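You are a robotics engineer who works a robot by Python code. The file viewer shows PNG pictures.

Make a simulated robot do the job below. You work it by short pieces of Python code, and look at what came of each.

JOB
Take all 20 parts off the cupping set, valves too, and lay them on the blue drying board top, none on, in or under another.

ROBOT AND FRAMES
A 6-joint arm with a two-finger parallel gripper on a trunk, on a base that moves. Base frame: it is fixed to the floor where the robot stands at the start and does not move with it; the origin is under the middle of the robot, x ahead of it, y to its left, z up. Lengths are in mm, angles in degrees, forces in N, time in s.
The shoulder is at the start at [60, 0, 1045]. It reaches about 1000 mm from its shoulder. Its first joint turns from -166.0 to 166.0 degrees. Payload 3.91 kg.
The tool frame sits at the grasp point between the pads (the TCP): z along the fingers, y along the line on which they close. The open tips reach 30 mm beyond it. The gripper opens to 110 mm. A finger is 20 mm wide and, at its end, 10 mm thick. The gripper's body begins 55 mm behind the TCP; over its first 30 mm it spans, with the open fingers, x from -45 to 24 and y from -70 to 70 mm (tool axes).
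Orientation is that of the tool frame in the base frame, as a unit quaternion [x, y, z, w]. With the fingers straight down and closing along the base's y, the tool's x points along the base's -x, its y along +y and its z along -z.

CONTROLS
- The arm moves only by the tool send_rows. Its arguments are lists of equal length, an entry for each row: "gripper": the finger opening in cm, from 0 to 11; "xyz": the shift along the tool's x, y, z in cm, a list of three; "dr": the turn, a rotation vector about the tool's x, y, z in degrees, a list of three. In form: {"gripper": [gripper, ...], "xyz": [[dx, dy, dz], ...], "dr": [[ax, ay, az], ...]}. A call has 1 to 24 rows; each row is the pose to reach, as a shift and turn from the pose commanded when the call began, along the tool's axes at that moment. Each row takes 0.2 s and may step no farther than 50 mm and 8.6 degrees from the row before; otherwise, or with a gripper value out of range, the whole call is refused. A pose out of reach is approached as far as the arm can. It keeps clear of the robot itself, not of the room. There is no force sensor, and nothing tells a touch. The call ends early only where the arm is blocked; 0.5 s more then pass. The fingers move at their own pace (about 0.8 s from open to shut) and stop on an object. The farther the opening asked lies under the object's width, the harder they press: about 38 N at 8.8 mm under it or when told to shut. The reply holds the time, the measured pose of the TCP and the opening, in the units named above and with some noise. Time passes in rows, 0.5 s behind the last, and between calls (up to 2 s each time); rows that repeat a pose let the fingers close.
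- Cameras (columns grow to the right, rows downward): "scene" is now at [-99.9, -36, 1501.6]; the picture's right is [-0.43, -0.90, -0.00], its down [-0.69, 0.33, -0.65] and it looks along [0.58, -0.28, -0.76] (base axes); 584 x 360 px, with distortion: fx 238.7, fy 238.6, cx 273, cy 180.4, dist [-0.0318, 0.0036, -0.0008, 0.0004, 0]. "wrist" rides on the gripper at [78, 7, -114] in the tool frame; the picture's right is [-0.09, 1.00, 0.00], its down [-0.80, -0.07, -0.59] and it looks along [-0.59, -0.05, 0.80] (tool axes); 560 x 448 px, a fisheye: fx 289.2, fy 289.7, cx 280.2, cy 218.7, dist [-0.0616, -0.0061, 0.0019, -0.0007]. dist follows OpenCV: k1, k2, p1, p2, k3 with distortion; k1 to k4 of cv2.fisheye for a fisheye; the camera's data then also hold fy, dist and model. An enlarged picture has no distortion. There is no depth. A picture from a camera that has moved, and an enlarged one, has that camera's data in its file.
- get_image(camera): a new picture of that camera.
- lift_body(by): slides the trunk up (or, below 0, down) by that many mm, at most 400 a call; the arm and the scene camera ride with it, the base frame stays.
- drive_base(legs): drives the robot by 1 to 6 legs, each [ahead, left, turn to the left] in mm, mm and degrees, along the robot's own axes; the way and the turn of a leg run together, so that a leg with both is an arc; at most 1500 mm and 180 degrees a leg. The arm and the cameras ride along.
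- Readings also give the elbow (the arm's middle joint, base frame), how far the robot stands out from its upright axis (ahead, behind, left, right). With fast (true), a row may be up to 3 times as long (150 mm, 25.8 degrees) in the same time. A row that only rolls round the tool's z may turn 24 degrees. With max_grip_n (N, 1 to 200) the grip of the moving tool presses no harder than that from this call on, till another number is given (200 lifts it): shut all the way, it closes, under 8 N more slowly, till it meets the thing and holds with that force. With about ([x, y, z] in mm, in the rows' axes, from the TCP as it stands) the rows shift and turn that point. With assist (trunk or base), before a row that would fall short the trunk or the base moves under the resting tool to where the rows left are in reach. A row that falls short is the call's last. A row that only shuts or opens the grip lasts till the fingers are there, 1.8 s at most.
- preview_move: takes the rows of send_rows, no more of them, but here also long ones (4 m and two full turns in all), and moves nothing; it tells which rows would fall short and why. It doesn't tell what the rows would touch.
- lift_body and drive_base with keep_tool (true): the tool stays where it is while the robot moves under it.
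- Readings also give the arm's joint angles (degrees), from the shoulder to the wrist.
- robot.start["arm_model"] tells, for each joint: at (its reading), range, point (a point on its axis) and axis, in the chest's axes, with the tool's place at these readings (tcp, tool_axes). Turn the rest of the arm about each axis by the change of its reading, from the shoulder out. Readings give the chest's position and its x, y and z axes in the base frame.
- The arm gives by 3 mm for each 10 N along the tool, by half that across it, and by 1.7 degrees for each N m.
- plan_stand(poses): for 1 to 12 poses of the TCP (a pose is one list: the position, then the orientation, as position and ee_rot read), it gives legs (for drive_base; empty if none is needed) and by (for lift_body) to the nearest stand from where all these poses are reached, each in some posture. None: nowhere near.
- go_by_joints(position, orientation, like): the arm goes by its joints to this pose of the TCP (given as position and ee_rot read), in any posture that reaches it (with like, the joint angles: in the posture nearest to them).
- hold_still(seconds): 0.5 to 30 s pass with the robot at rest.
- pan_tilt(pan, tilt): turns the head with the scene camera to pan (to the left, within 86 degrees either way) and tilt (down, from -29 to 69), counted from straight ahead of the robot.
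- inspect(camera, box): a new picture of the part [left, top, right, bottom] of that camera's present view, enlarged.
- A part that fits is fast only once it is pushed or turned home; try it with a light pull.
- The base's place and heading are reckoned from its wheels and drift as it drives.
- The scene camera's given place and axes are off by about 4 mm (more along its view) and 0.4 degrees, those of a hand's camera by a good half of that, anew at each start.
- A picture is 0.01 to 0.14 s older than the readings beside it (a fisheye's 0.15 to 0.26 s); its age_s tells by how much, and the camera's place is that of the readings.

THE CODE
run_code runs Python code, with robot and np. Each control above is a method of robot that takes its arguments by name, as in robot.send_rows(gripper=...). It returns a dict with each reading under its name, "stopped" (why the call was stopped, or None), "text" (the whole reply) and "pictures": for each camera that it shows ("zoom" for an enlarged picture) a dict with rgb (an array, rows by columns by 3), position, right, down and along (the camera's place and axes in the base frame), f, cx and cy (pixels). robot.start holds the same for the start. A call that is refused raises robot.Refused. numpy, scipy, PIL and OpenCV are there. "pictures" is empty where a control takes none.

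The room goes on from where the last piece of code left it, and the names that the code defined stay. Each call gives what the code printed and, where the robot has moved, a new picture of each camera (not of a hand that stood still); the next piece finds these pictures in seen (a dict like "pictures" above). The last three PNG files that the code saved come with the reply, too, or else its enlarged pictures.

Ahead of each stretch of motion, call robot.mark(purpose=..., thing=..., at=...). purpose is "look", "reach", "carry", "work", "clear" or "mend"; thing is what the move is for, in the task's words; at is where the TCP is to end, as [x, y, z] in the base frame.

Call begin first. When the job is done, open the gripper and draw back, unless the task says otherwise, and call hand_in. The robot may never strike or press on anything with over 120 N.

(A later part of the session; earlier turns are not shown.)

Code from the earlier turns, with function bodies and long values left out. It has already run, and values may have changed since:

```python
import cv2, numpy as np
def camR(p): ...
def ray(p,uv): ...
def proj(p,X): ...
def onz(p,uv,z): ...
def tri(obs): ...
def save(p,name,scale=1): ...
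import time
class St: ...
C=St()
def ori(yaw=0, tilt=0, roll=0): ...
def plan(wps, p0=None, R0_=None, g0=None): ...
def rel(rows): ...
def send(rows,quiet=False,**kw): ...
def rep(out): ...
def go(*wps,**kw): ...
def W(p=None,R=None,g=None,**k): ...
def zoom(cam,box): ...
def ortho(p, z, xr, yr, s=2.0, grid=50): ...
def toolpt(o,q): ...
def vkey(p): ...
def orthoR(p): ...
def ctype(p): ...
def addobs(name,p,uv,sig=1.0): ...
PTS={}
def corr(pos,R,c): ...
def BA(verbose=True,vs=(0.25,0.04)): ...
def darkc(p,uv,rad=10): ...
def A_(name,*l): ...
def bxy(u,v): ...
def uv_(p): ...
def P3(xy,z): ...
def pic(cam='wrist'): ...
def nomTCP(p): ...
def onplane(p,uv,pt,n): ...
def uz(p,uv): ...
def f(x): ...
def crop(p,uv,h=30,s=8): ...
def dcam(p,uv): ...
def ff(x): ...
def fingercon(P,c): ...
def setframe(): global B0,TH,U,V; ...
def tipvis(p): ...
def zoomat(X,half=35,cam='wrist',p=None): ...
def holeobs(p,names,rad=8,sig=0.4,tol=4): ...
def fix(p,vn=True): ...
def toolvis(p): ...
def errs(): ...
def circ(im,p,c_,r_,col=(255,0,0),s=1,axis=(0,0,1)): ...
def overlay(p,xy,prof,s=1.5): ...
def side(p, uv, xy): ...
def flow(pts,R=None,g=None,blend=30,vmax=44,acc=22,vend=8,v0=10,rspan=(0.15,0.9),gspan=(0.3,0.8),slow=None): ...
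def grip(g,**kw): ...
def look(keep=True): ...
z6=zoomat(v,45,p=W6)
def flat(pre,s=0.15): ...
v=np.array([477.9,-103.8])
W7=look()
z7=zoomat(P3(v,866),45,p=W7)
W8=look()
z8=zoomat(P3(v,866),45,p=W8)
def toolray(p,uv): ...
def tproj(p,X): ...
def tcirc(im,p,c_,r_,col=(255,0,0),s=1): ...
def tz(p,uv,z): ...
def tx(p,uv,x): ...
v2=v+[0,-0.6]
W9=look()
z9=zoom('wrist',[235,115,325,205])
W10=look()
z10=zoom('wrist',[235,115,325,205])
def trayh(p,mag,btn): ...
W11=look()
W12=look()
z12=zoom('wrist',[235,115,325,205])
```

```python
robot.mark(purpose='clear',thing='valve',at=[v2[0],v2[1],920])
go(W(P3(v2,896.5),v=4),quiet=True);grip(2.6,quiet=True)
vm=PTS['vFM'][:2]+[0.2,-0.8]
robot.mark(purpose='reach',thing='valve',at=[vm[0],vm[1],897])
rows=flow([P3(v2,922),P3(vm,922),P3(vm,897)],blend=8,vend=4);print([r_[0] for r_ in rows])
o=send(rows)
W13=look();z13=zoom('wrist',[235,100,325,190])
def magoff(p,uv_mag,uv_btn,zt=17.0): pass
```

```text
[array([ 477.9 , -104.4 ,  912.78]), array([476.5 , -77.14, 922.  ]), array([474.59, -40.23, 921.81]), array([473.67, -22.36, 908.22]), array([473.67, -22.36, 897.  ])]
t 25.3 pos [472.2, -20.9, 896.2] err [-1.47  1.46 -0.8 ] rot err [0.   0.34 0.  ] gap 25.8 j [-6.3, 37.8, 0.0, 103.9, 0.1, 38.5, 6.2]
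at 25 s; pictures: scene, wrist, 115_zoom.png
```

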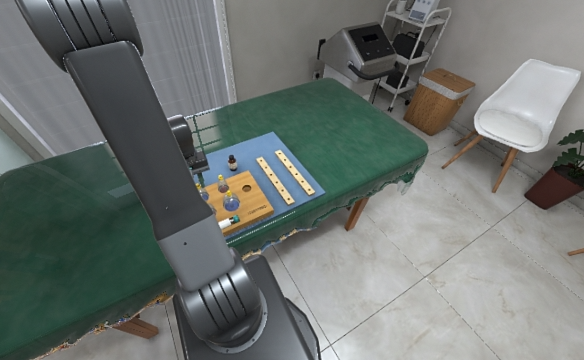

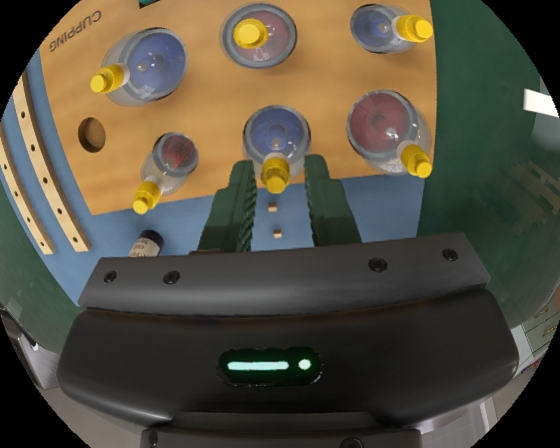

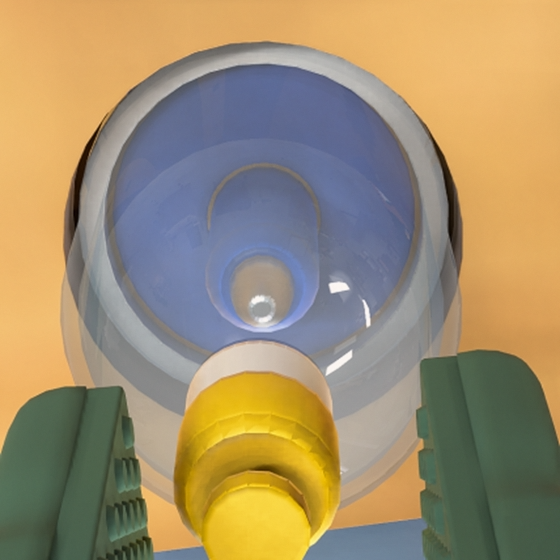

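```python
print(tz(z13,(256,527),17.0))
vm=vm+[0.3,-1.7]
o=send([(P3(vm,897),C.R,2.6)],quiet=True)
o=grip(0,max_grip_n=20)
W14=look();z14=zoom('wrist',[235,105,325,195])
robot.mark(purpose='work',thing='valve',at=[vm[0],vm[1],899.5])
o=go(W(P3(vm,899.5)),W(P3(vm,899.5)))
W15=look();z15=zoom('wrist',[235,105,325,195])
def ori_g(p): return cv2.cvtColor(p['rgb'],cv2.COLOR_RGB2GRAY).astype(np.float32)
def shift(pa,pb,box):
    l,t,r_,b_=box;m=25;T=ori_g(pa)[t:b_,l:r_];I=ori_g(pb)[max(t-m,0):b_+m,max(l-m,0):r_+m]
    R_=cv2.matchTemplate(I,T,cv2.TM_CCOEFF_NORMED);j,i=np.unravel_index(R_.argmax(),R_.shape)
    def sub(a,b,c_): return 0.5*(a-c_)/(a-2*b+c_)
    di=sub(R_[j,i-1],R_[j,i],R_[j,i+1]) if 0<i<R_.shape[1]-1 else 0;dj=sub(R_[j-1,i],R_[j,i],R_[j+1,i]) if 0<j<R_.shape[0]-1 else 0
    return np.array([i+di+max(l-m,0)-l,j+dj+max(t-m,0)-t,R_.max()])
print('magnet',shift(z14,z15,(235,230,315,300)),'valve',shift(z14,z15,(225,420,335,530)))
```

```text
[ 1.19 -1.99 17.  ]
t 27.3 pos [472.8, -22.3, 894.7] err [-1.17  1.76 -2.3 ] rot err [0.   0.11 0.  ] gap 14.5 j [-6.0, 37.9, 0.0, 103.9, -0.2, 38.2, 6.2]
t 27.8 pos [474.7, -21.6, 899.6] err [0.73 2.46 0.1 ] rot err [0. 0. 0.] gap 14.5 j [-5.9, 37.5, 0.0, 103.8, -0.1, 38.7, 6.0]
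magnet [-7.38 -8.38  0.98] valve [-0.03  0.01  0.99]
at 28 s; pictures: scene, wrist, 120_zoom.png, 123_zoom.png
```

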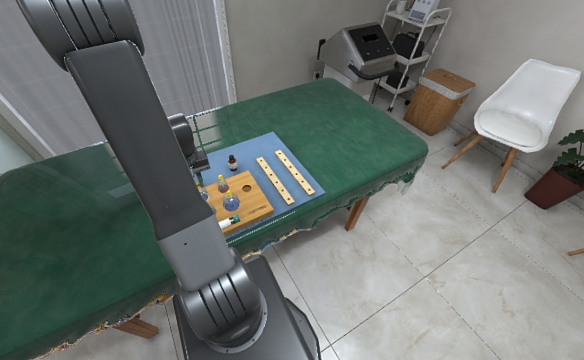

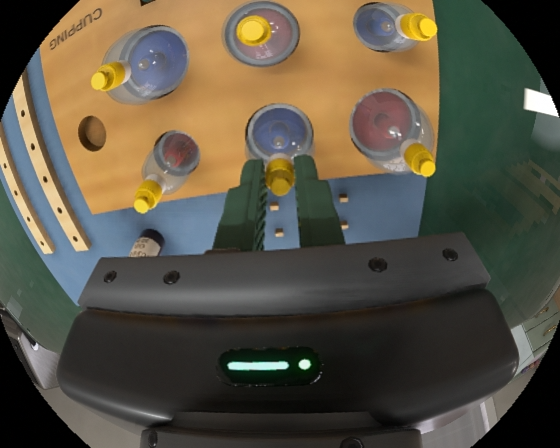

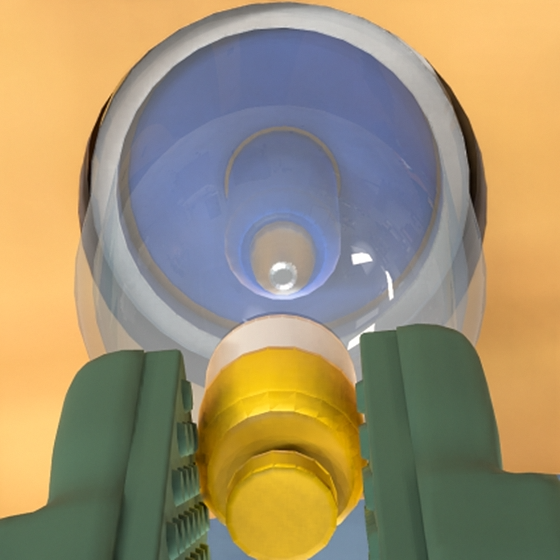

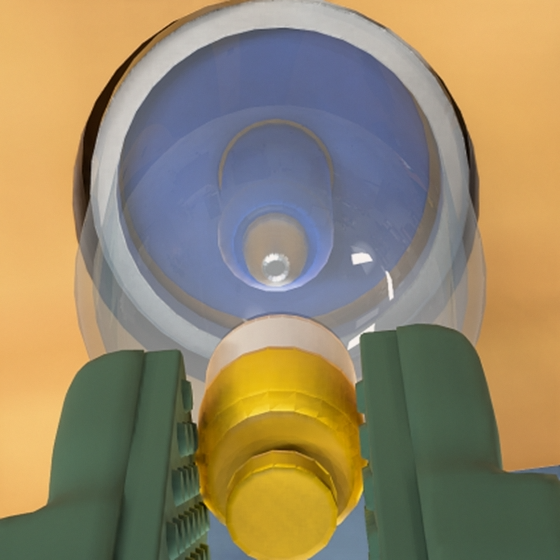

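```python
q=tz(z15,(283,506),17.0);print(q)
off=np.array([q[0],0,0.])
def turn_rows(p_axis,a0,a1,off,z0,z1,step=20):
    n=int(np.ceil(abs(a1-a0)/step));rows=[]
    for i in range(1,n+1):
        R=ori(a0+(a1-a0)*i/n);rows.append((P3(p_axis,z0+(z1-z0)*i/n)-R.apply(off),R,C.g))
    return rows
ax=vm+[0,-0.6]+ori(0).apply(off)[:2]
robot.mark(purpose='work',thing='valve',at=[vm[0],vm[1],894])
o=go(W(P3(vm+[0,-0.6],894),v=3),W())
W16=look();z16=zoom('wrist',[235,105,325,195])
rows=turn_rows(ax,0,97.5,off,894,894,step=8.2)
o=send(rows+rows[-1:])
W17=look();z17=zoom('wrist',[235,105,325,195])
```

```text
[ 0.16  0.32 17.  ]
t 28.5 pos [474.2, -22.1, 897.1] err [0.23 2.56 3.1 ] rot err [0. 0. 0.] gap 14.5 j [-5.8, 38.0, 0.0, 103.7, 0.0, 38.2, 5.9]
t 31.3 pos [473.9, -22.0, 896.7] err [0.11 2.5  2.7 ] rot err [ 0.17 -0.15  0.2 ] gap 14.5 j [-5.8, 37.9, 0.0, 103.9, 0.2, 38.0, -91.9]
at 31 s; pictures: scene, wrist, 127_zoom.png, 130_zoom.png
```

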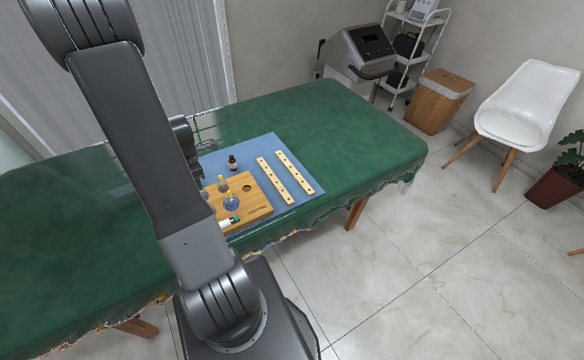

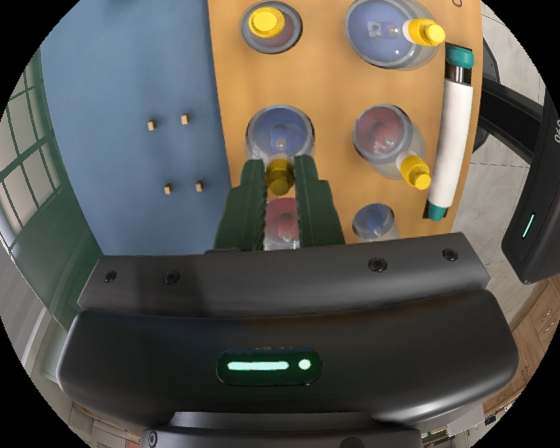

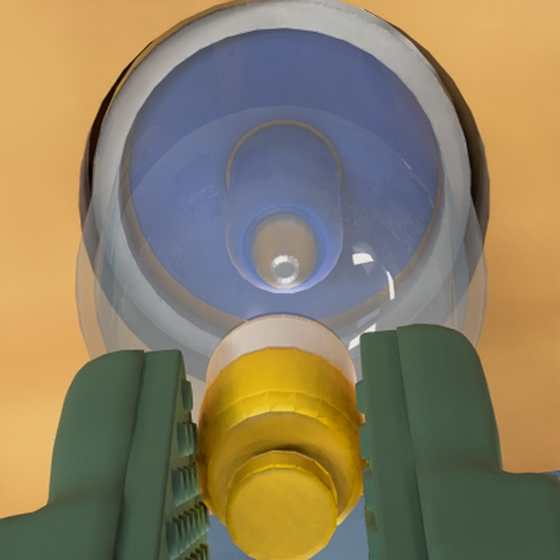

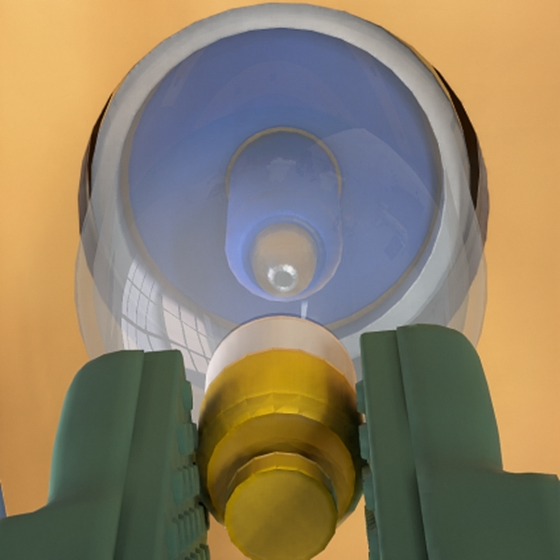

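```python
def enh(p,box,s=3):
    l,t,r_,b_=box;im=cv2.resize(p['rgb'][t:b_,l:r_],None,fx=s,fy=s,interpolation=cv2.INTER_CUBIC)
    g=cv2.cvtColor(im,cv2.COLOR_RGB2LAB);g[...,0]=cv2.createCLAHE(4,(4,4)).apply(g[...,0]);return cv2.cvtColor(g,cv2.COLOR_LAB2RGB)
save(np.hstack([enh(z16,(185,300,375,560)),enh(z17,(185,300,375,560))]),'a.png')
save(np.vstack([enh(z14,(70,0,500,170)),enh(z16,(70,0,500,170)),enh(z17,(70,0,500,170))]),'b.png')
```

```text
at 31 s; pictures: a.png, b.png
```

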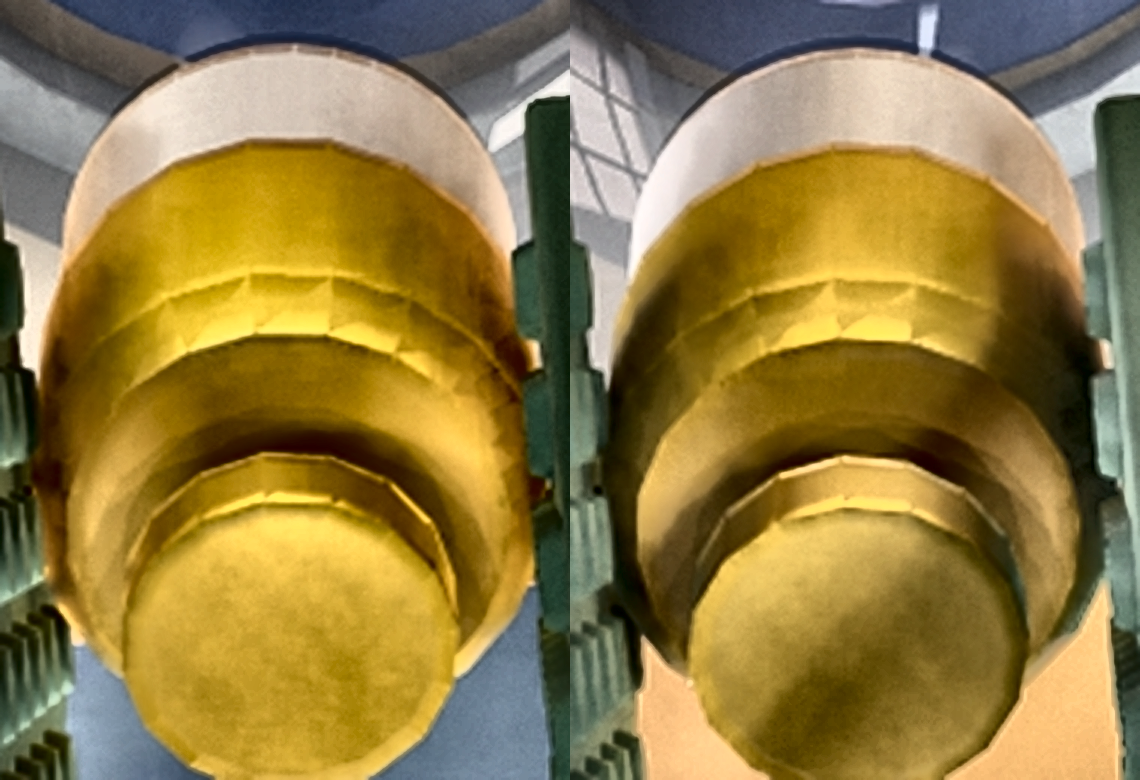

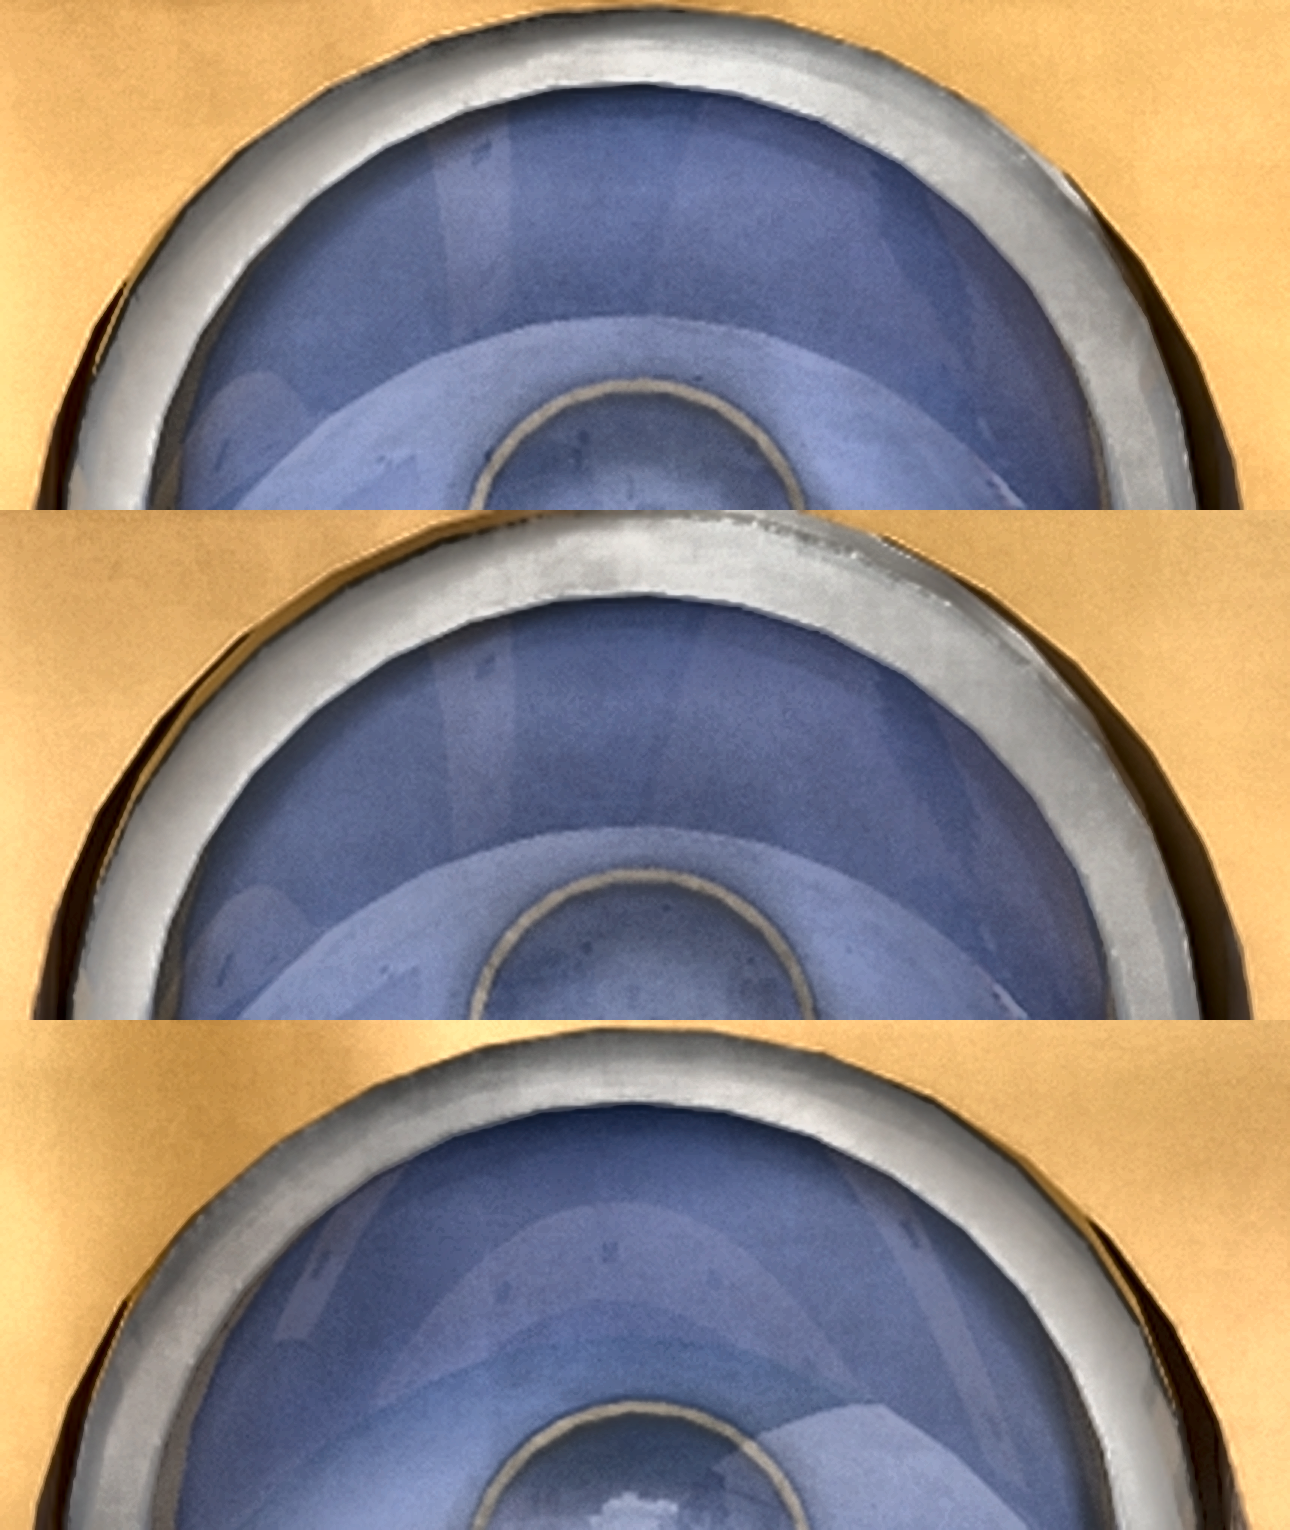

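```python
p0=C.p.copy()
robot.mark(purpose='work',thing='valve',at=[p0[0],p0[1],902])
o=go(W(P3(p0,902),v=3),W())
W18=look();z18=zoom('wrist',[235,105,325,195])
```

```text
t 32.2 pos [473.6, -22.6, 901.5] err [-0.19  1.9  -0.5 ] rot err [ 0.17 -0.15  0.2 ] gap 14.5 j [-5.8, 37.1, 0.0, 103.7, 0.1, 39.1, -91.9]
at 32 s; pictures: scene, wrist, 134_zoom.png
```

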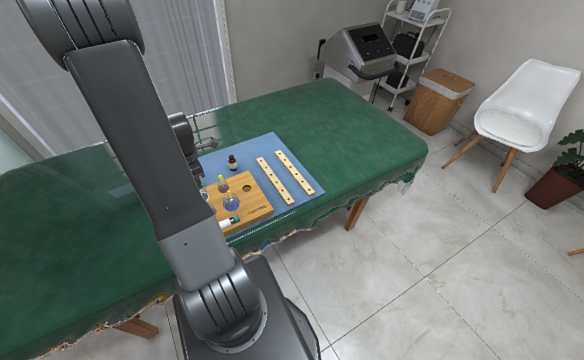

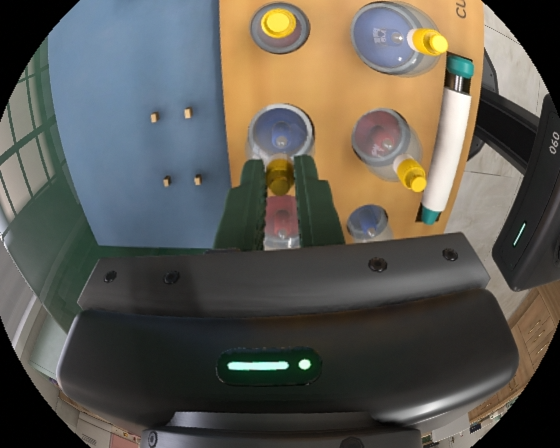

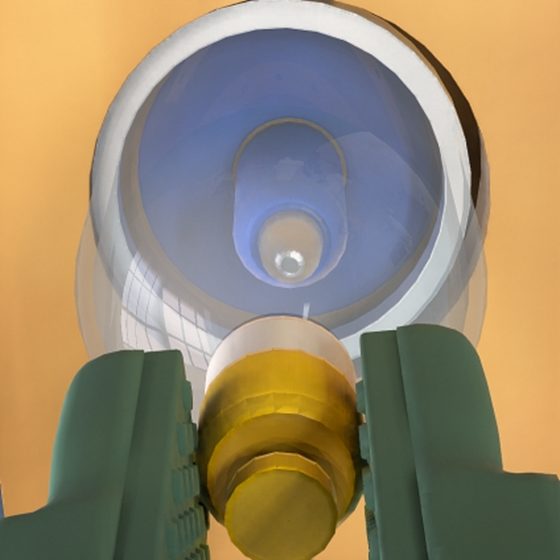

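```python
def ring_profile(p,c0,r0,dr=7,a0=-70,a1=70):
    g=cv2.GaussianBlur(p['rgb'].astype(np.float32),(0,0),0.8);ch=g[...,0]
    A=np.radians(np.arange(a0,a1,0.4));rr=np.arange(r0-dr,r0+dr,0.1)
    X=(c0[0]+np.outer(np.sin(A),rr)).astype(np.float32);Y=(c0[1]-np.outer(np.cos(A),rr)).astype(np.float32)
    I=cv2.remap(ch,X,Y,cv2.INTER_CUBIC);G=cv2.GaussianBlur(np.gradient(I,axis=1),(0,0),sigmaX=4,sigmaY=0.6)
    e=rr[G.argmax(1)];co=np.polyfit(A,e,7);return np.degrees(A),e-np.polyval(co,A)
im=np.full((700,1100,3),255,np.uint8)
for k,p in enumerate((z14,z15,z16,z17,z18)):
    a,e=ring_profile(p,(282,188),160,9,-60,60)
    pts=np.c_[550+a*9,70+k*135-np.clip(e,-1,1)*60].astype(np.int32);cv2.polylines(im,[pts],False,(0,0,0),1)
    best=max(((abs((np.clip(e,-.7,.7)*np.exp(1j*np.radians(a)*N)).mean()),N,np.degrees(np.angle((np.clip(e,-.7,.7)*np.exp(1j*np.radians(a)*N)).mean()))/N) for N in np.arange(14,66,1)))
    print(k,best)
save(im,'a.png')
save(np.hstack([enh(z17,(185,300,375,560)),enh(z18,(185,300,375,560))]),'b.png')
```

```text
0 (np.float64(0.12236416192171548), np.int64(34), np.float64(0.8010807757013128))
1 (np.float64(0.12224509467272192), np.int64(33), np.float64(0.747637719957502))
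2 (np.float64(0.125404781384917), np.int64(34), np.float64(1.3049655037481092))
3 (np.float64(0.12541373616134324), np.int64(34), np.float64(-0.3913997344785421))
4 (np.float64(0.12327172557676752), np.int64(34), np.float64(1.5575363316847537))
at 32 s; pictures: a.png, b.png
```

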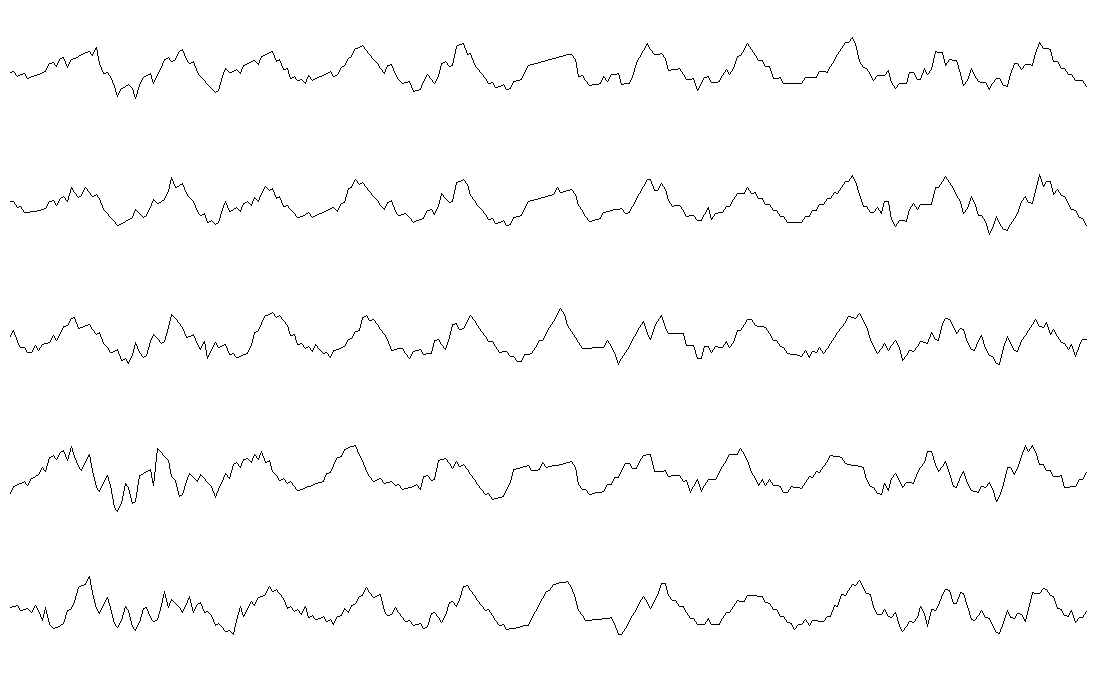

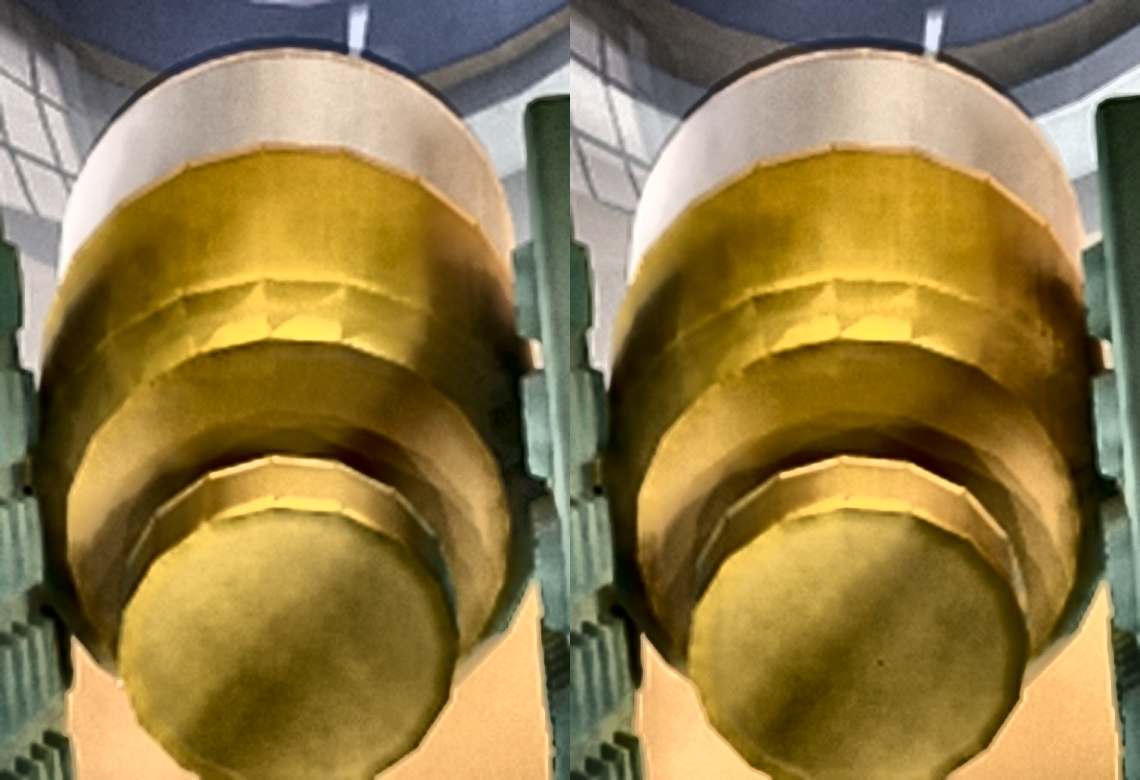

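```python
def edge_y(p,y0,x0,x1,ch,dy=7,R=None,xc=281):
    g=p['rgb'].astype(np.float32);g=ch(g);xs=np.arange(x0,x1).astype(np.float32);yy=np.arange(-dy,dy,0.1)
    base=y0+(0 if R is None else (R-np.sqrt(R*R-(xs-xc)**2)))
    I=cv2.remap(g,np.tile(xs,(len(yy),1)),(base+yy[:,None]+0*xs).astype(np.float32),cv2.INTER_CUBIC).mean(1)
    G=np.abs(np.gradient(cv2.GaussianBlur(I[:,None],(0,0),4)[:,0]));return y0+yy[G.argmax()]
for n,p in (('z14',z14),('z15',z15),('z16',z16),('z17',z17),('z18',z18)):
    print(n,'rim',edge_y(p,28,240,325,lambda g:g[...,0],R=160),'neck bottom',edge_y(p,316,250,300,lambda g:g[...,0],R=78),'valve bottom',edge_y(p,348,250,312,lambda g:g[...,2],R=82),'button',edge_y(p,452,262,302,lambda g:g[...,0],R=55,dy=5))
zq=zoom('wrist',[265,150,295,180]);save(zq,'a.png')
```

```text
z14 rim 27.399999999999977 neck bottom 313.79999999999995 valve bottom 345.7 button 449.5
z15 rim 27.299999999999976 neck bottom 313.79999999999995 valve bottom 345.7 button 449.5
z16 rim 27.799999999999976 neck bottom 313.79999999999995 valve bottom 345.7 button 449.7
z17 rim 27.299999999999976 neck bottom 315.2 valve bottom 348.79999999999995 button 451.59999999999997
z18 rim 27.599999999999977 neck bottom 315.2 valve bottom 349.09999999999997 button 451.59999999999997
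at 32 s; pictures: a.png
```

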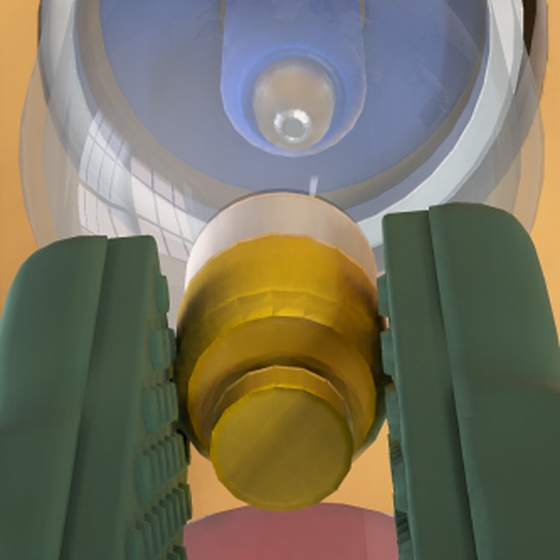

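```python
def yellowc(p,uv,rad=12):
    im=p['rgb'].astype(float);u,v=int(round(uv[0])),int(round(uv[1]));u0,v0=max(u-rad,0),max(v-rad,0)
    w=im[v0:v+rad+1,u0:u+rad+1];return w
def sph_align(pa,pb,mask):
    # feature matches between two raw wrist pictures
    sift=cv2.SIFT_create(contrastThreshold=0.01);ga,gb=[cv2.resize(cv2.cvtColor(p['rgb'],cv2.COLOR_RGB2GRAY),None,fx=2,fy=2,interpolation=cv2.INTER_CUBIC) for p in (pa,pb)]
    m=cv2.resize(mask,None,fx=2,fy=2);ka,da=sift.detectAndCompute(ga,m);kb,db=sift.detectAndCompute(gb,m)
    M=[a for a,b_ in cv2.BFMatcher().knnMatch(da,db,k=2) if a.distance<0.7*b_.distance]
    return np.array([ka[a.queryIdx].pt for a in M])/2-.25,np.array([kb[a.trainIdx].pt for a in M])/2-.25
mask=np.zeros((448,560),np.uint8);mask[:230,130:480]=255;mask[95:,210:350]=0
A,B=sph_align(W17,W18,mask);print(len(A))
Xa=np.array([tz(W17,a,120) for a in A])[:,:2];Xb=np.array([tz(W18,b_,125) for b_ in B])[:,:2]
M,inl=cv2.estimateAffinePartial2D(Xa,Xb,ransacReprojThreshold=1.5);print(M,inl.sum(),np.degrees(np.arctan2(M[1,0],M[0,0])))
for nm,p in (('z14',z14),('z15',z15),('z16',z16),('z17',z17),('z18',z18)):
    out=[]
    for rng in ((-60,-5),(5,60),(-60,60)):
        a,e=ring_profile(p,(282,188),160,9,*rng);N=33.7;F=(np.clip(e,-.7,.7)*np.exp(1j*np.radians(a)*N)).mean();out.append((round(abs(F),2),round(np.degrees(np.angle(F))/N,2)))
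    print(nm,np.array(out).ravel())
```

```text
191
Traceback (most recent call last):
  File "code41", line 14, in <module>
    M,inl=cv2.estimateAffinePartial2D(Xa,Xb,ransacReprojThreshold=1.5);print(M,inl.sum(),np.degrees(np.arctan2(M[1,0],M[0,0])))
          ~~~~~~~~~~~~~~~~~~~~~~~~~~~^^^^^^^^^^^^^^^^^^^^^^^^^^^^^^^^^
cv2.error: OpenCV(4.12.0) /io/opencv/modules/calib3d/src/ptsetreg.cpp:1108: error: (-215:Assertion failed) count >= 0 && to.checkVector(2) == count in function 'estimateAffinePartial2D'
at 32 s; pictures: none, as the robot has not moved
```

```python
M,inl=cv2.estimateAffinePartial2D(np.ascontiguousarray(Xa,np.float32),np.ascontiguousarray(Xb,np.float32),ransacReprojThreshold=1.5);print(M,inl.sum(),np.degrees(np.arctan2(M[1,0],M[0,0])))
for nm,p in (('z14',z14),('z15',z15),('z16',z16),('z17',z17),('z18',z18)):
    out=[]
    for rng in ((-60,-5),(5,60),(-60,60)):
        a,e=ring_profile(p,(282,188),160,9,*rng);N=33.7;F=(np.clip(e,-.7,.7)*np.exp(1j*np.radians(a)*N)).mean();out.append((round(abs(F),2),round(np.degrees(np.angle(F))/N,2)))
    print(nm,np.array(out).ravel())
zs2=zoomat(P3(PTS['vFR'],850),16,'scene');zs3=zoom('wrist',[385,150,440,205])
```

```text
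[[ 0.99 -0.05 -0.42]
 [ 0.05  0.99  2.42]] 129 3.087776083072663
z14 [0.11 0.86 0.1  1.07 0.13 0.8 ]
z15 [0.11 0.7  0.11 1.1  0.13 0.83]
z16 [0.12 1.33 0.11 1.6  0.13 1.33]
z17 [ 0.11 -0.46  0.1  -0.27  0.13 -0.38]
z18 [0.1  1.59 0.11 1.78 0.12 1.55]
at 32 s; pictures: 138_zoom.png, 139_zoom.png
```

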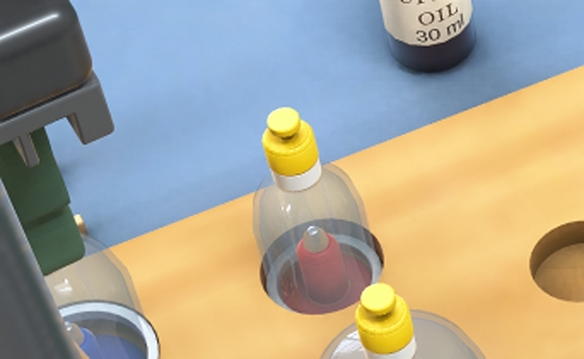

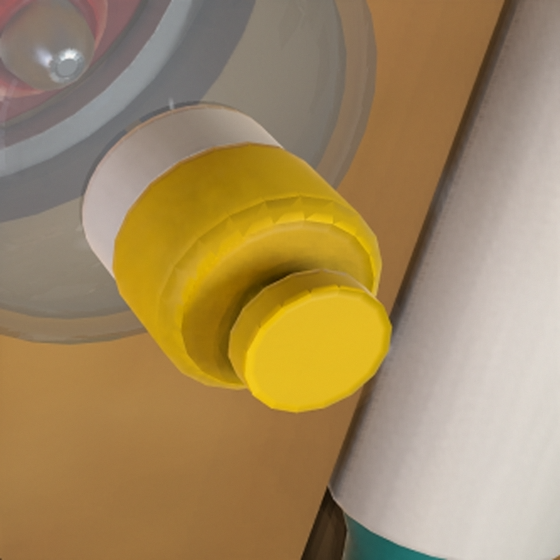

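```python
def settle(rows,n=2): return rows+[rows[-1]]*n
def phase(p,c0=(282,188),r0=160):
    a,e=ring_profile(p,c0,r0,9,-60,60);N=33.7;F=(np.clip(e,-.7,.7)*np.exp(1j*np.radians(a)*N)).mean();return round(abs(F),2),round(np.degrees(np.angle(F))/32,2)
robot.mark(purpose='work',thing='valve',at=[p0[0],p0[1],903])
rows=plan([W(P3(p0,893),v=4.5)])+turn_rows(ax,97.5,167.5,off,893,893,step=14)
o=send(settle(rows))
W19=look();z19=zoom('wrist',[235,105,325,195])
o=send(settle(plan([W(P3(C.p,902),v=4.5)])))
W20=look();z20=zoom('wrist',[235,105,325,195])
for n,p in (('z18',z18),('z19',z19),('z20',z20)):
    print(n,phase(p),'rim',edge_y(p,28,240,325,lambda g:g[...,0],R=160),'neck bottom',edge_y(p,316,250,300,lambda g:g[...,0],R=78),'valve bottom',edge_y(p,348,250,312,lambda g:g[...,2],R=82),'button',edge_y(p,452,262,302,lambda g:g[...,0],R=55,dy=5))
```

```text
t 34.0 pos [474.4, -22.5, 894.7] err [0.75 2.13 1.7 ] rot err [-0.1   0.13 -0.13] gap 14.9 j [-5.8, 38.2, 0.0, 103.7, 0.0, 38.3, -161.6]
t 35.6 pos [473.5, -24.6, 900.4] err [-0.15  0.03 -1.6 ] rot err [-0.11  0.01 -0.13] gap 14.9 j [-5.7, 37.3, 0.0, 103.6, -0.1, 39.2, -161.7]
z18 (np.float64(0.12), np.float64(1.63)) rim 27.599999999999977 neck bottom 315.2 valve bottom 349.09999999999997 button 451.59999999999997
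z19 (np.float64(0.14), np.float64(-0.93)) rim 28.299999999999976 neck bottom 317.59999999999997 valve bottom 349.99999999999994 button 455.09999999999997
z20 (np.float64(0.12), np.float64(-0.57)) rim 28.299999999999976 neck bottom 317.59999999999997 valve bottom 349.99999999999994 button 455.09999999999997
at 36 s; pictures: scene, wrist, 142_zoom.png, 145_zoom.png
```

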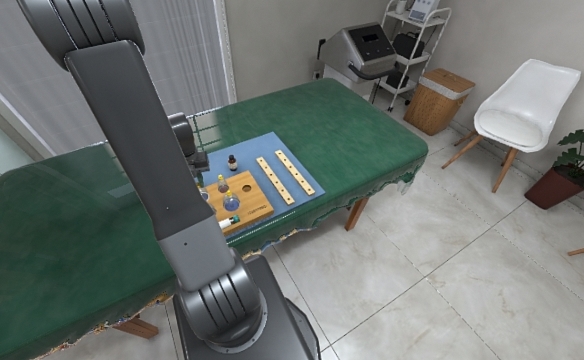

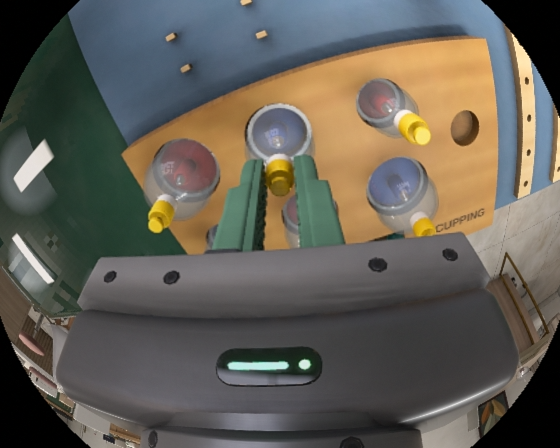

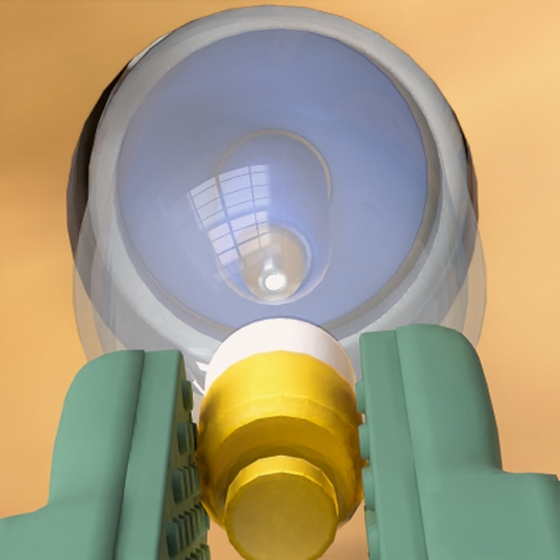

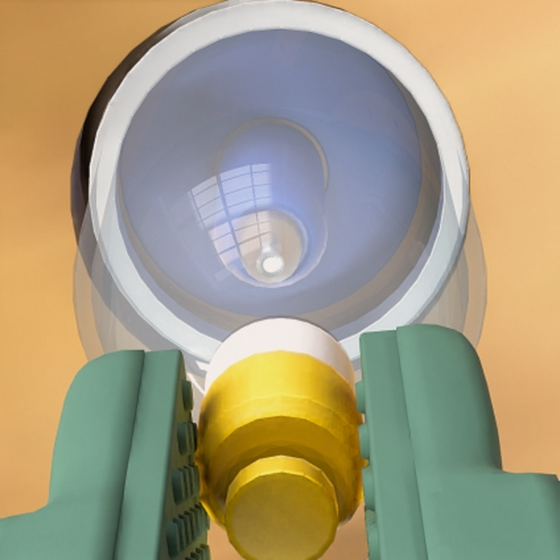

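```python
save(np.hstack([enh(p,(185,300,375,560),2.5) for p in (z15,z18,z20)]),'a.png')
zt=zoom('wrist',[135,190,185,240]);zu=zoom('wrist',[385,100,440,155])
save(np.hstack([zt['rgb'],zu['rgb']]),'b.png')
```

```text
at 36 s; pictures: a.png, b.png
```

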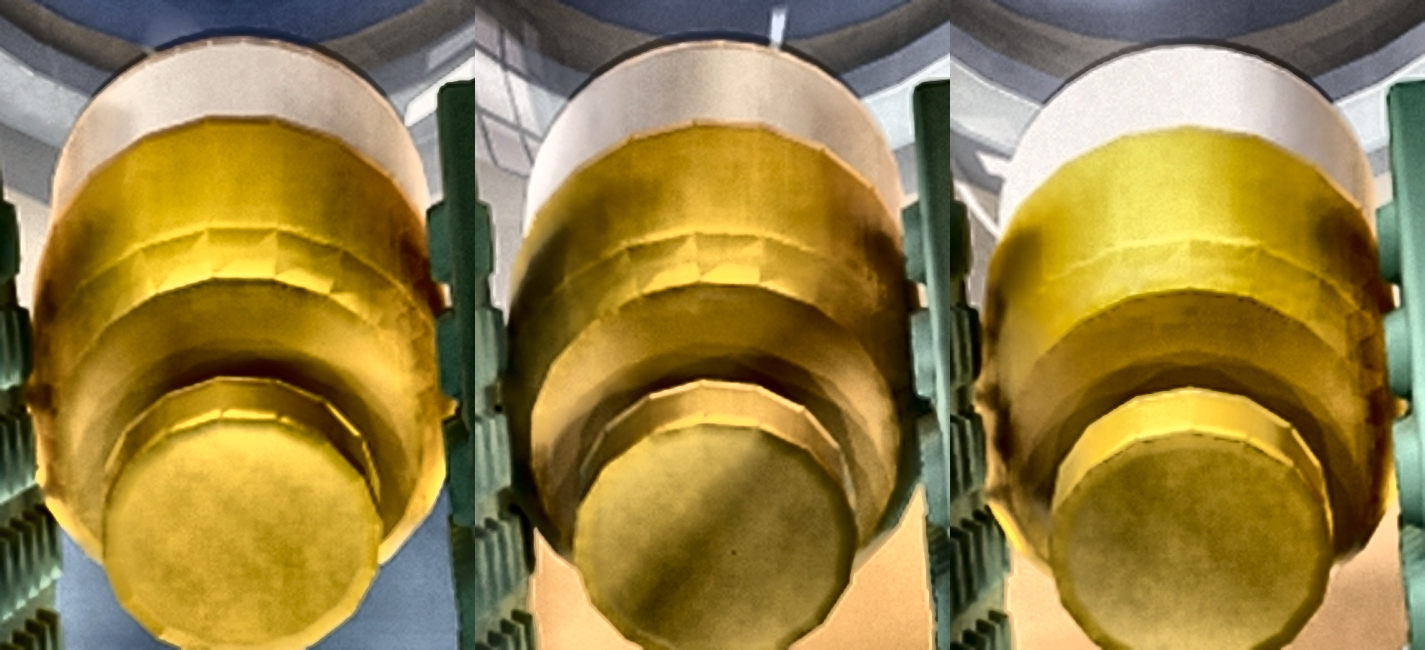

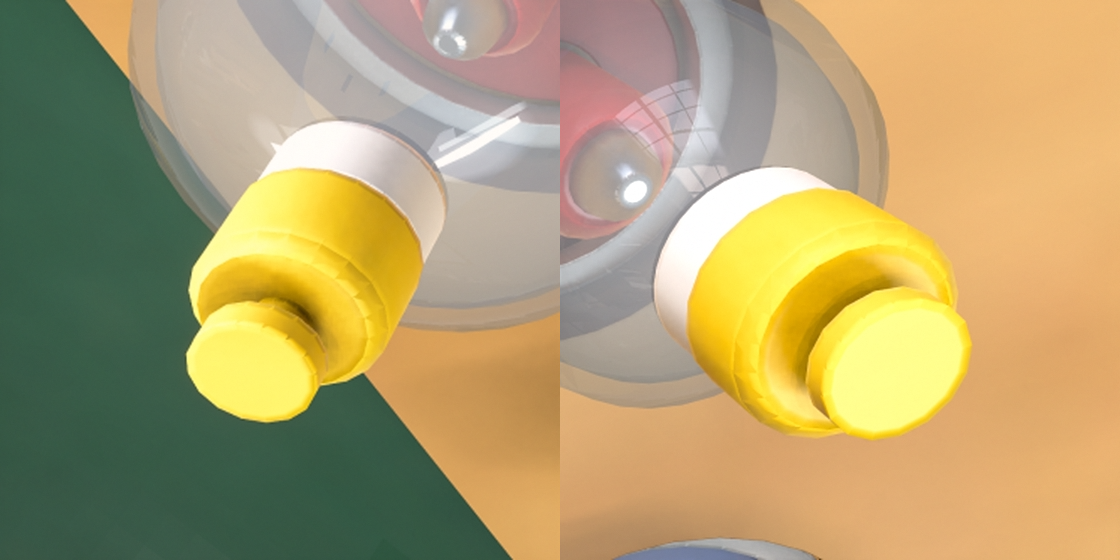

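```python
robot.mark(purpose='clear',thing='valve',at=[C.p[0],C.p[1],922])
pm=C.p.copy()
go(W(P3(pm,896.5),v=6),quiet=True);grip(2.6,quiet=True)
vl=PTS['vFL'][:2]+[0,-1.0]
robot.mark(purpose='reach',thing='valve',at=[vl[0],vl[1],896])
rows=flow([P3(pm,922),P3(vl,922),P3(vl,896)],R=ori(90),blend=8,vend=4,rspan=(0.1,0.9));print(len(rows))
o=send(settle(rows))
W21=look();z21=zoom('wrist',[230,95,335,200])
```

```text
12
t 40.1 pos [468.2, 60.8, 895.6] err [-0.32  1.21 -0.4 ] rot err [ 0.16 -0.16 -0.16] gap 25.6 j [-17.5, 37.8, 0.0, 104.3, 0.1, 37.7, -72.4]
at 40 s; pictures: scene, wrist, 153_zoom.png
```

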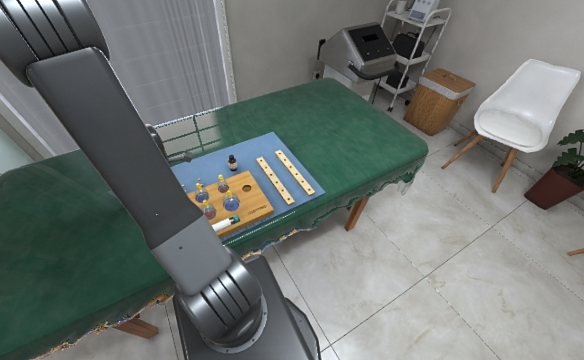

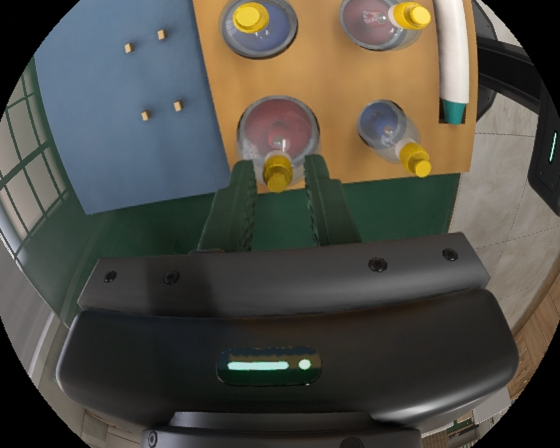

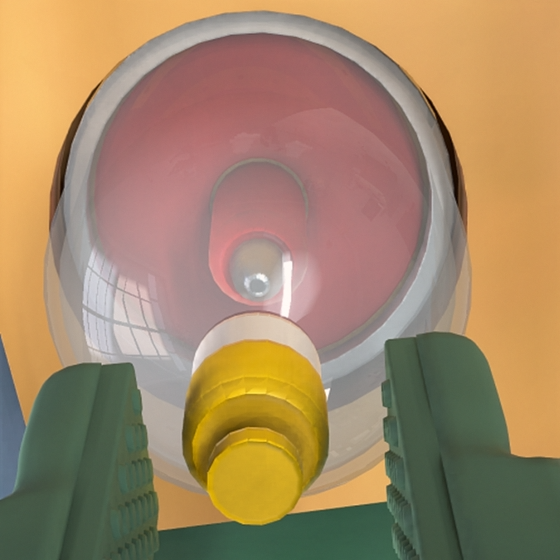

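```python
q=tz(z21,(254,483),16.5);print(q)
pl=C.p+C.R.apply([0,q[1]-0.2,0])
send(settle([(pl,C.R,2.6)],1),quiet=True)
o=grip(0,max_grip_n=20)
BOX=[230,95,335,200]
Wa=look();za=zoom('wrist',BOX)
def relmotion(pa,pb):
    return np.r_[shift(pa,pb,(215,150,315,200))[:2],shift(pa,pb,(225,400,320,520))[:2]]
def resect_delta(pa,pb):
    # hand motion between two raw wrist pictures from static features (tool axes), rotation included
    mask=np.zeros((448,560),np.uint8);mask[:215,60:500]=255;mask[85:,200:365]=0
    ga,gb=[cv2.cvtColor(p['rgb'],cv2.COLOR_RGB2GRAY) for p in (pa,pb)]
    out=[]
    for n in ('pegNL','pegNR','pegFL','pegFR','vNL','vFM','vNM'):
        u=proj(fix(pa),PTS[n])
        if 14<u[0]<546 and 14<u[1]<230: out.append((n,np.round(shift(pa,pb,(int(u[0])-12,int(u[1])-12,int(u[0])+12,int(u[1])+12))[:2],2)))
    return out
robot.mark(purpose='work',thing='valve',at=[pl[0],pl[1],898])
Z=[];
for dz in (1.0,2.0):
    o=send(settle([(pl+[0,0,dz],C.R,0)],2))
    Wb=look();zb_=zoom('wrist',BOX);Z.append((Wb,zb_));print(dz,relmotion(za,zb_),resect_delta(Wa,Wb))
save(np.hstack([za['rgb'],Z[0][1]['rgb'],Z[1][1]['rgb']]),'a.png')
```

```text
[ 1.46 -1.1  16.5 ]
t 42.0 pos [469.6, 60.8, 895.4] err [-0.22  1.21 -0.6 ] rot err [0.   0.16 0.  ] gap 14.9 j [-17.4, 37.9, 0.0, 103.9, 0.1, 38.2, -72.6]
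t 42.8 pos [469.4, 59.8, 897.0] err [-0.42  0.21  0.  ] rot err [0.   0.16 0.  ] gap 14.9 j [-17.4, 37.7, 0.0, 103.9, 0.1, 38.4, -72.6]
1.0 [-0.45  3.91  0.04  0.19] [('pegNL', array([0.39, 0.54])), ('pegNR', array([0.29, 0.91])), ('pegFL', array([0.31, 0.47])), ('pegFR', array([0.4 , 0.83])), ('vNL', array([-1.05,  0.65])), ('vFM', array([0.18, 1.78])), ('vNM', array([-0.91,  1.29]))]
t 43.7 pos [470.0, 60.0, 896.6] err [ 0.18  0.41 -1.4 ] rot err [0.   0.16 0.  ] gap 14.9 j [-17.4, 37.7, 0.0, 103.8, 0.1, 38.5, -72.7]
2.0 [-0.56 -1.84  0.02 -0.2 ] [('pegNL', array([ 0.37, -0.37])), ('pegNR', array([0.33, 0.03])), ('pegFL', array([ 0.43, -0.41])), ('pegFR', array([ 0.43, -0.03])), ('vNL', array([-0.71, -0.71])), ('vFM', array([-0.01,  0.15])), ('vNM', array([-1.03,  0.02]))]
at 44 s; pictures: scene, wrist, a.png
```

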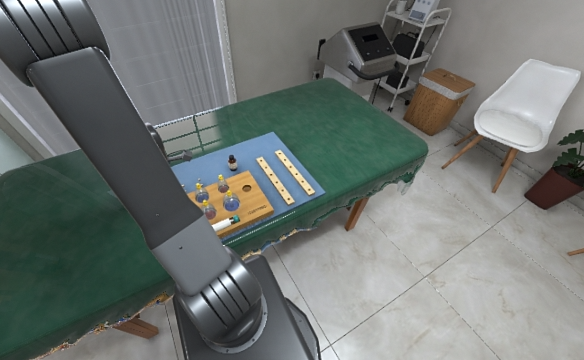

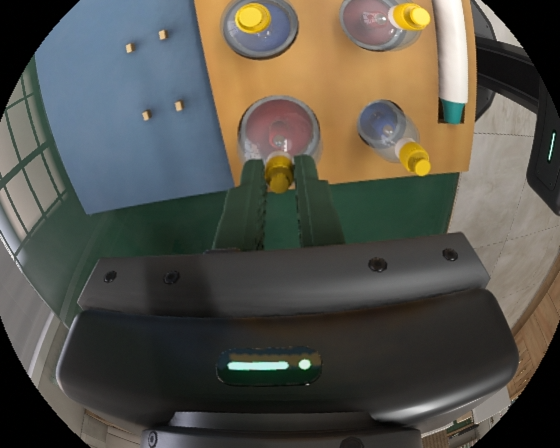

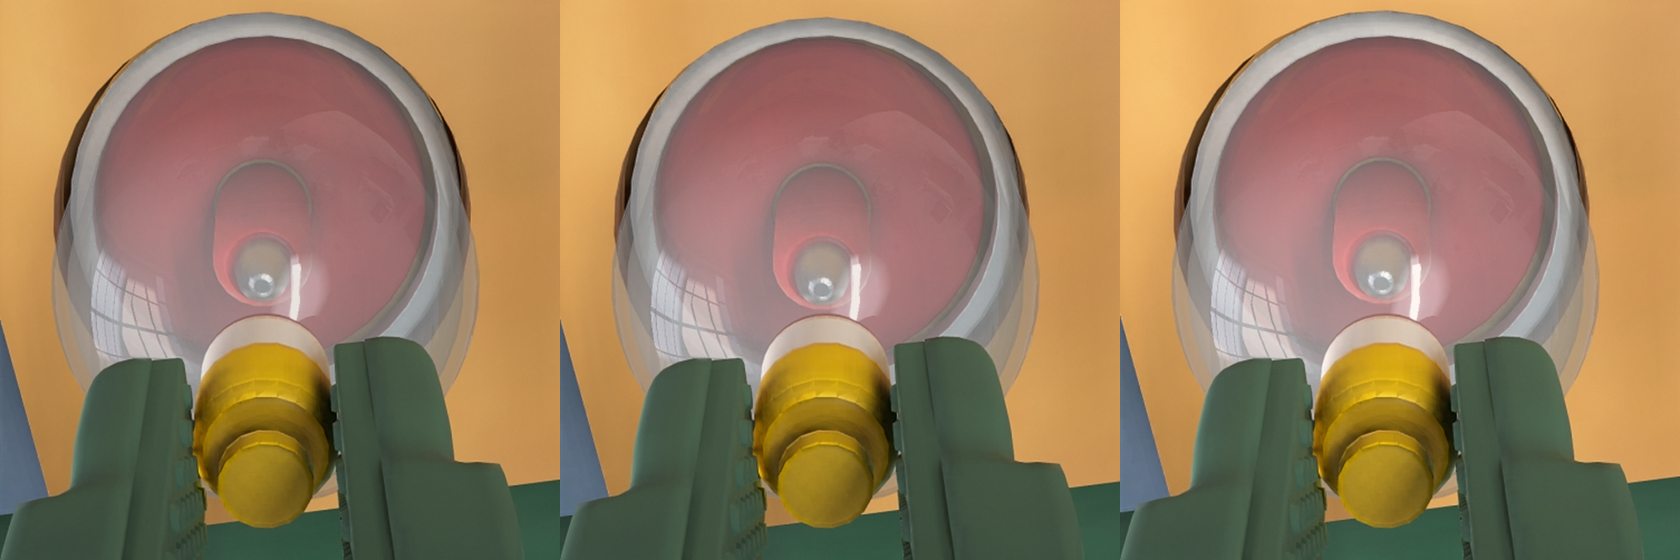

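```python
robot.mark(purpose='work',thing='valve',at=[pl[0],pl[1],901])
for dz in (3.5,5.0):
    o=send(settle([(pl+[0,0,dz],C.R,0)],2))
    Wb=look();zb_=zoom('wrist',BOX);Z.append((Wb,zb_));print(dz,relmotion(za,zb_),resect_delta(Wa,Wb))
save(np.hstack([za['rgb'],Z[2][1]['rgb'],Z[3][1]['rgb']]),'a.png')
```

```text
t 44.4 pos [470.4, 60.3, 899.8] err [0.58 0.71 0.3 ] rot err [0.   0.16 0.  ] gap 14.9 j [-17.4, 37.4, 0.0, 103.8, 0.1, 38.8, -72.6]
3.5 [ 1.24 -6.02  0.17 -0.17] [('pegNL', array([ 1.51, -0.75])), ('pegNR', array([ 1.71, -0.2 ])), ('pegFL', array([ 1.79, -1.09])), ('pegFR', array([ 2.02, -0.37])), ('vNL', array([-2.05, -2.22])), ('vFM', array([1.11, 0.35])), ('vNM', array([-2.48,  0.45]))]
t 45.1 pos [469.8, 60.3, 899.9] err [-0.02  0.71 -1.1 ] rot err [0.   0.16 0.  ] gap 14.9 j [-17.4, 37.2, 0.0, 103.9, 0.1, 38.9, -72.6]
5.0 [-2.79 -6.12  0.24 -0.12] [('pegNL', array([ 1.54, -0.59])), ('pegNR', array([1.84, 0.66])), ('pegFL', array([ 2.05, -1.05])), ('pegFR', array([2.35, 0.23])), ('vNL', array([-4.29, -2.86])), ('vFM', array([0.31, 1.56])), ('vNM', array([-5.15,  0.98]))]
at 45 s; pictures: scene, wrist, a.png
```

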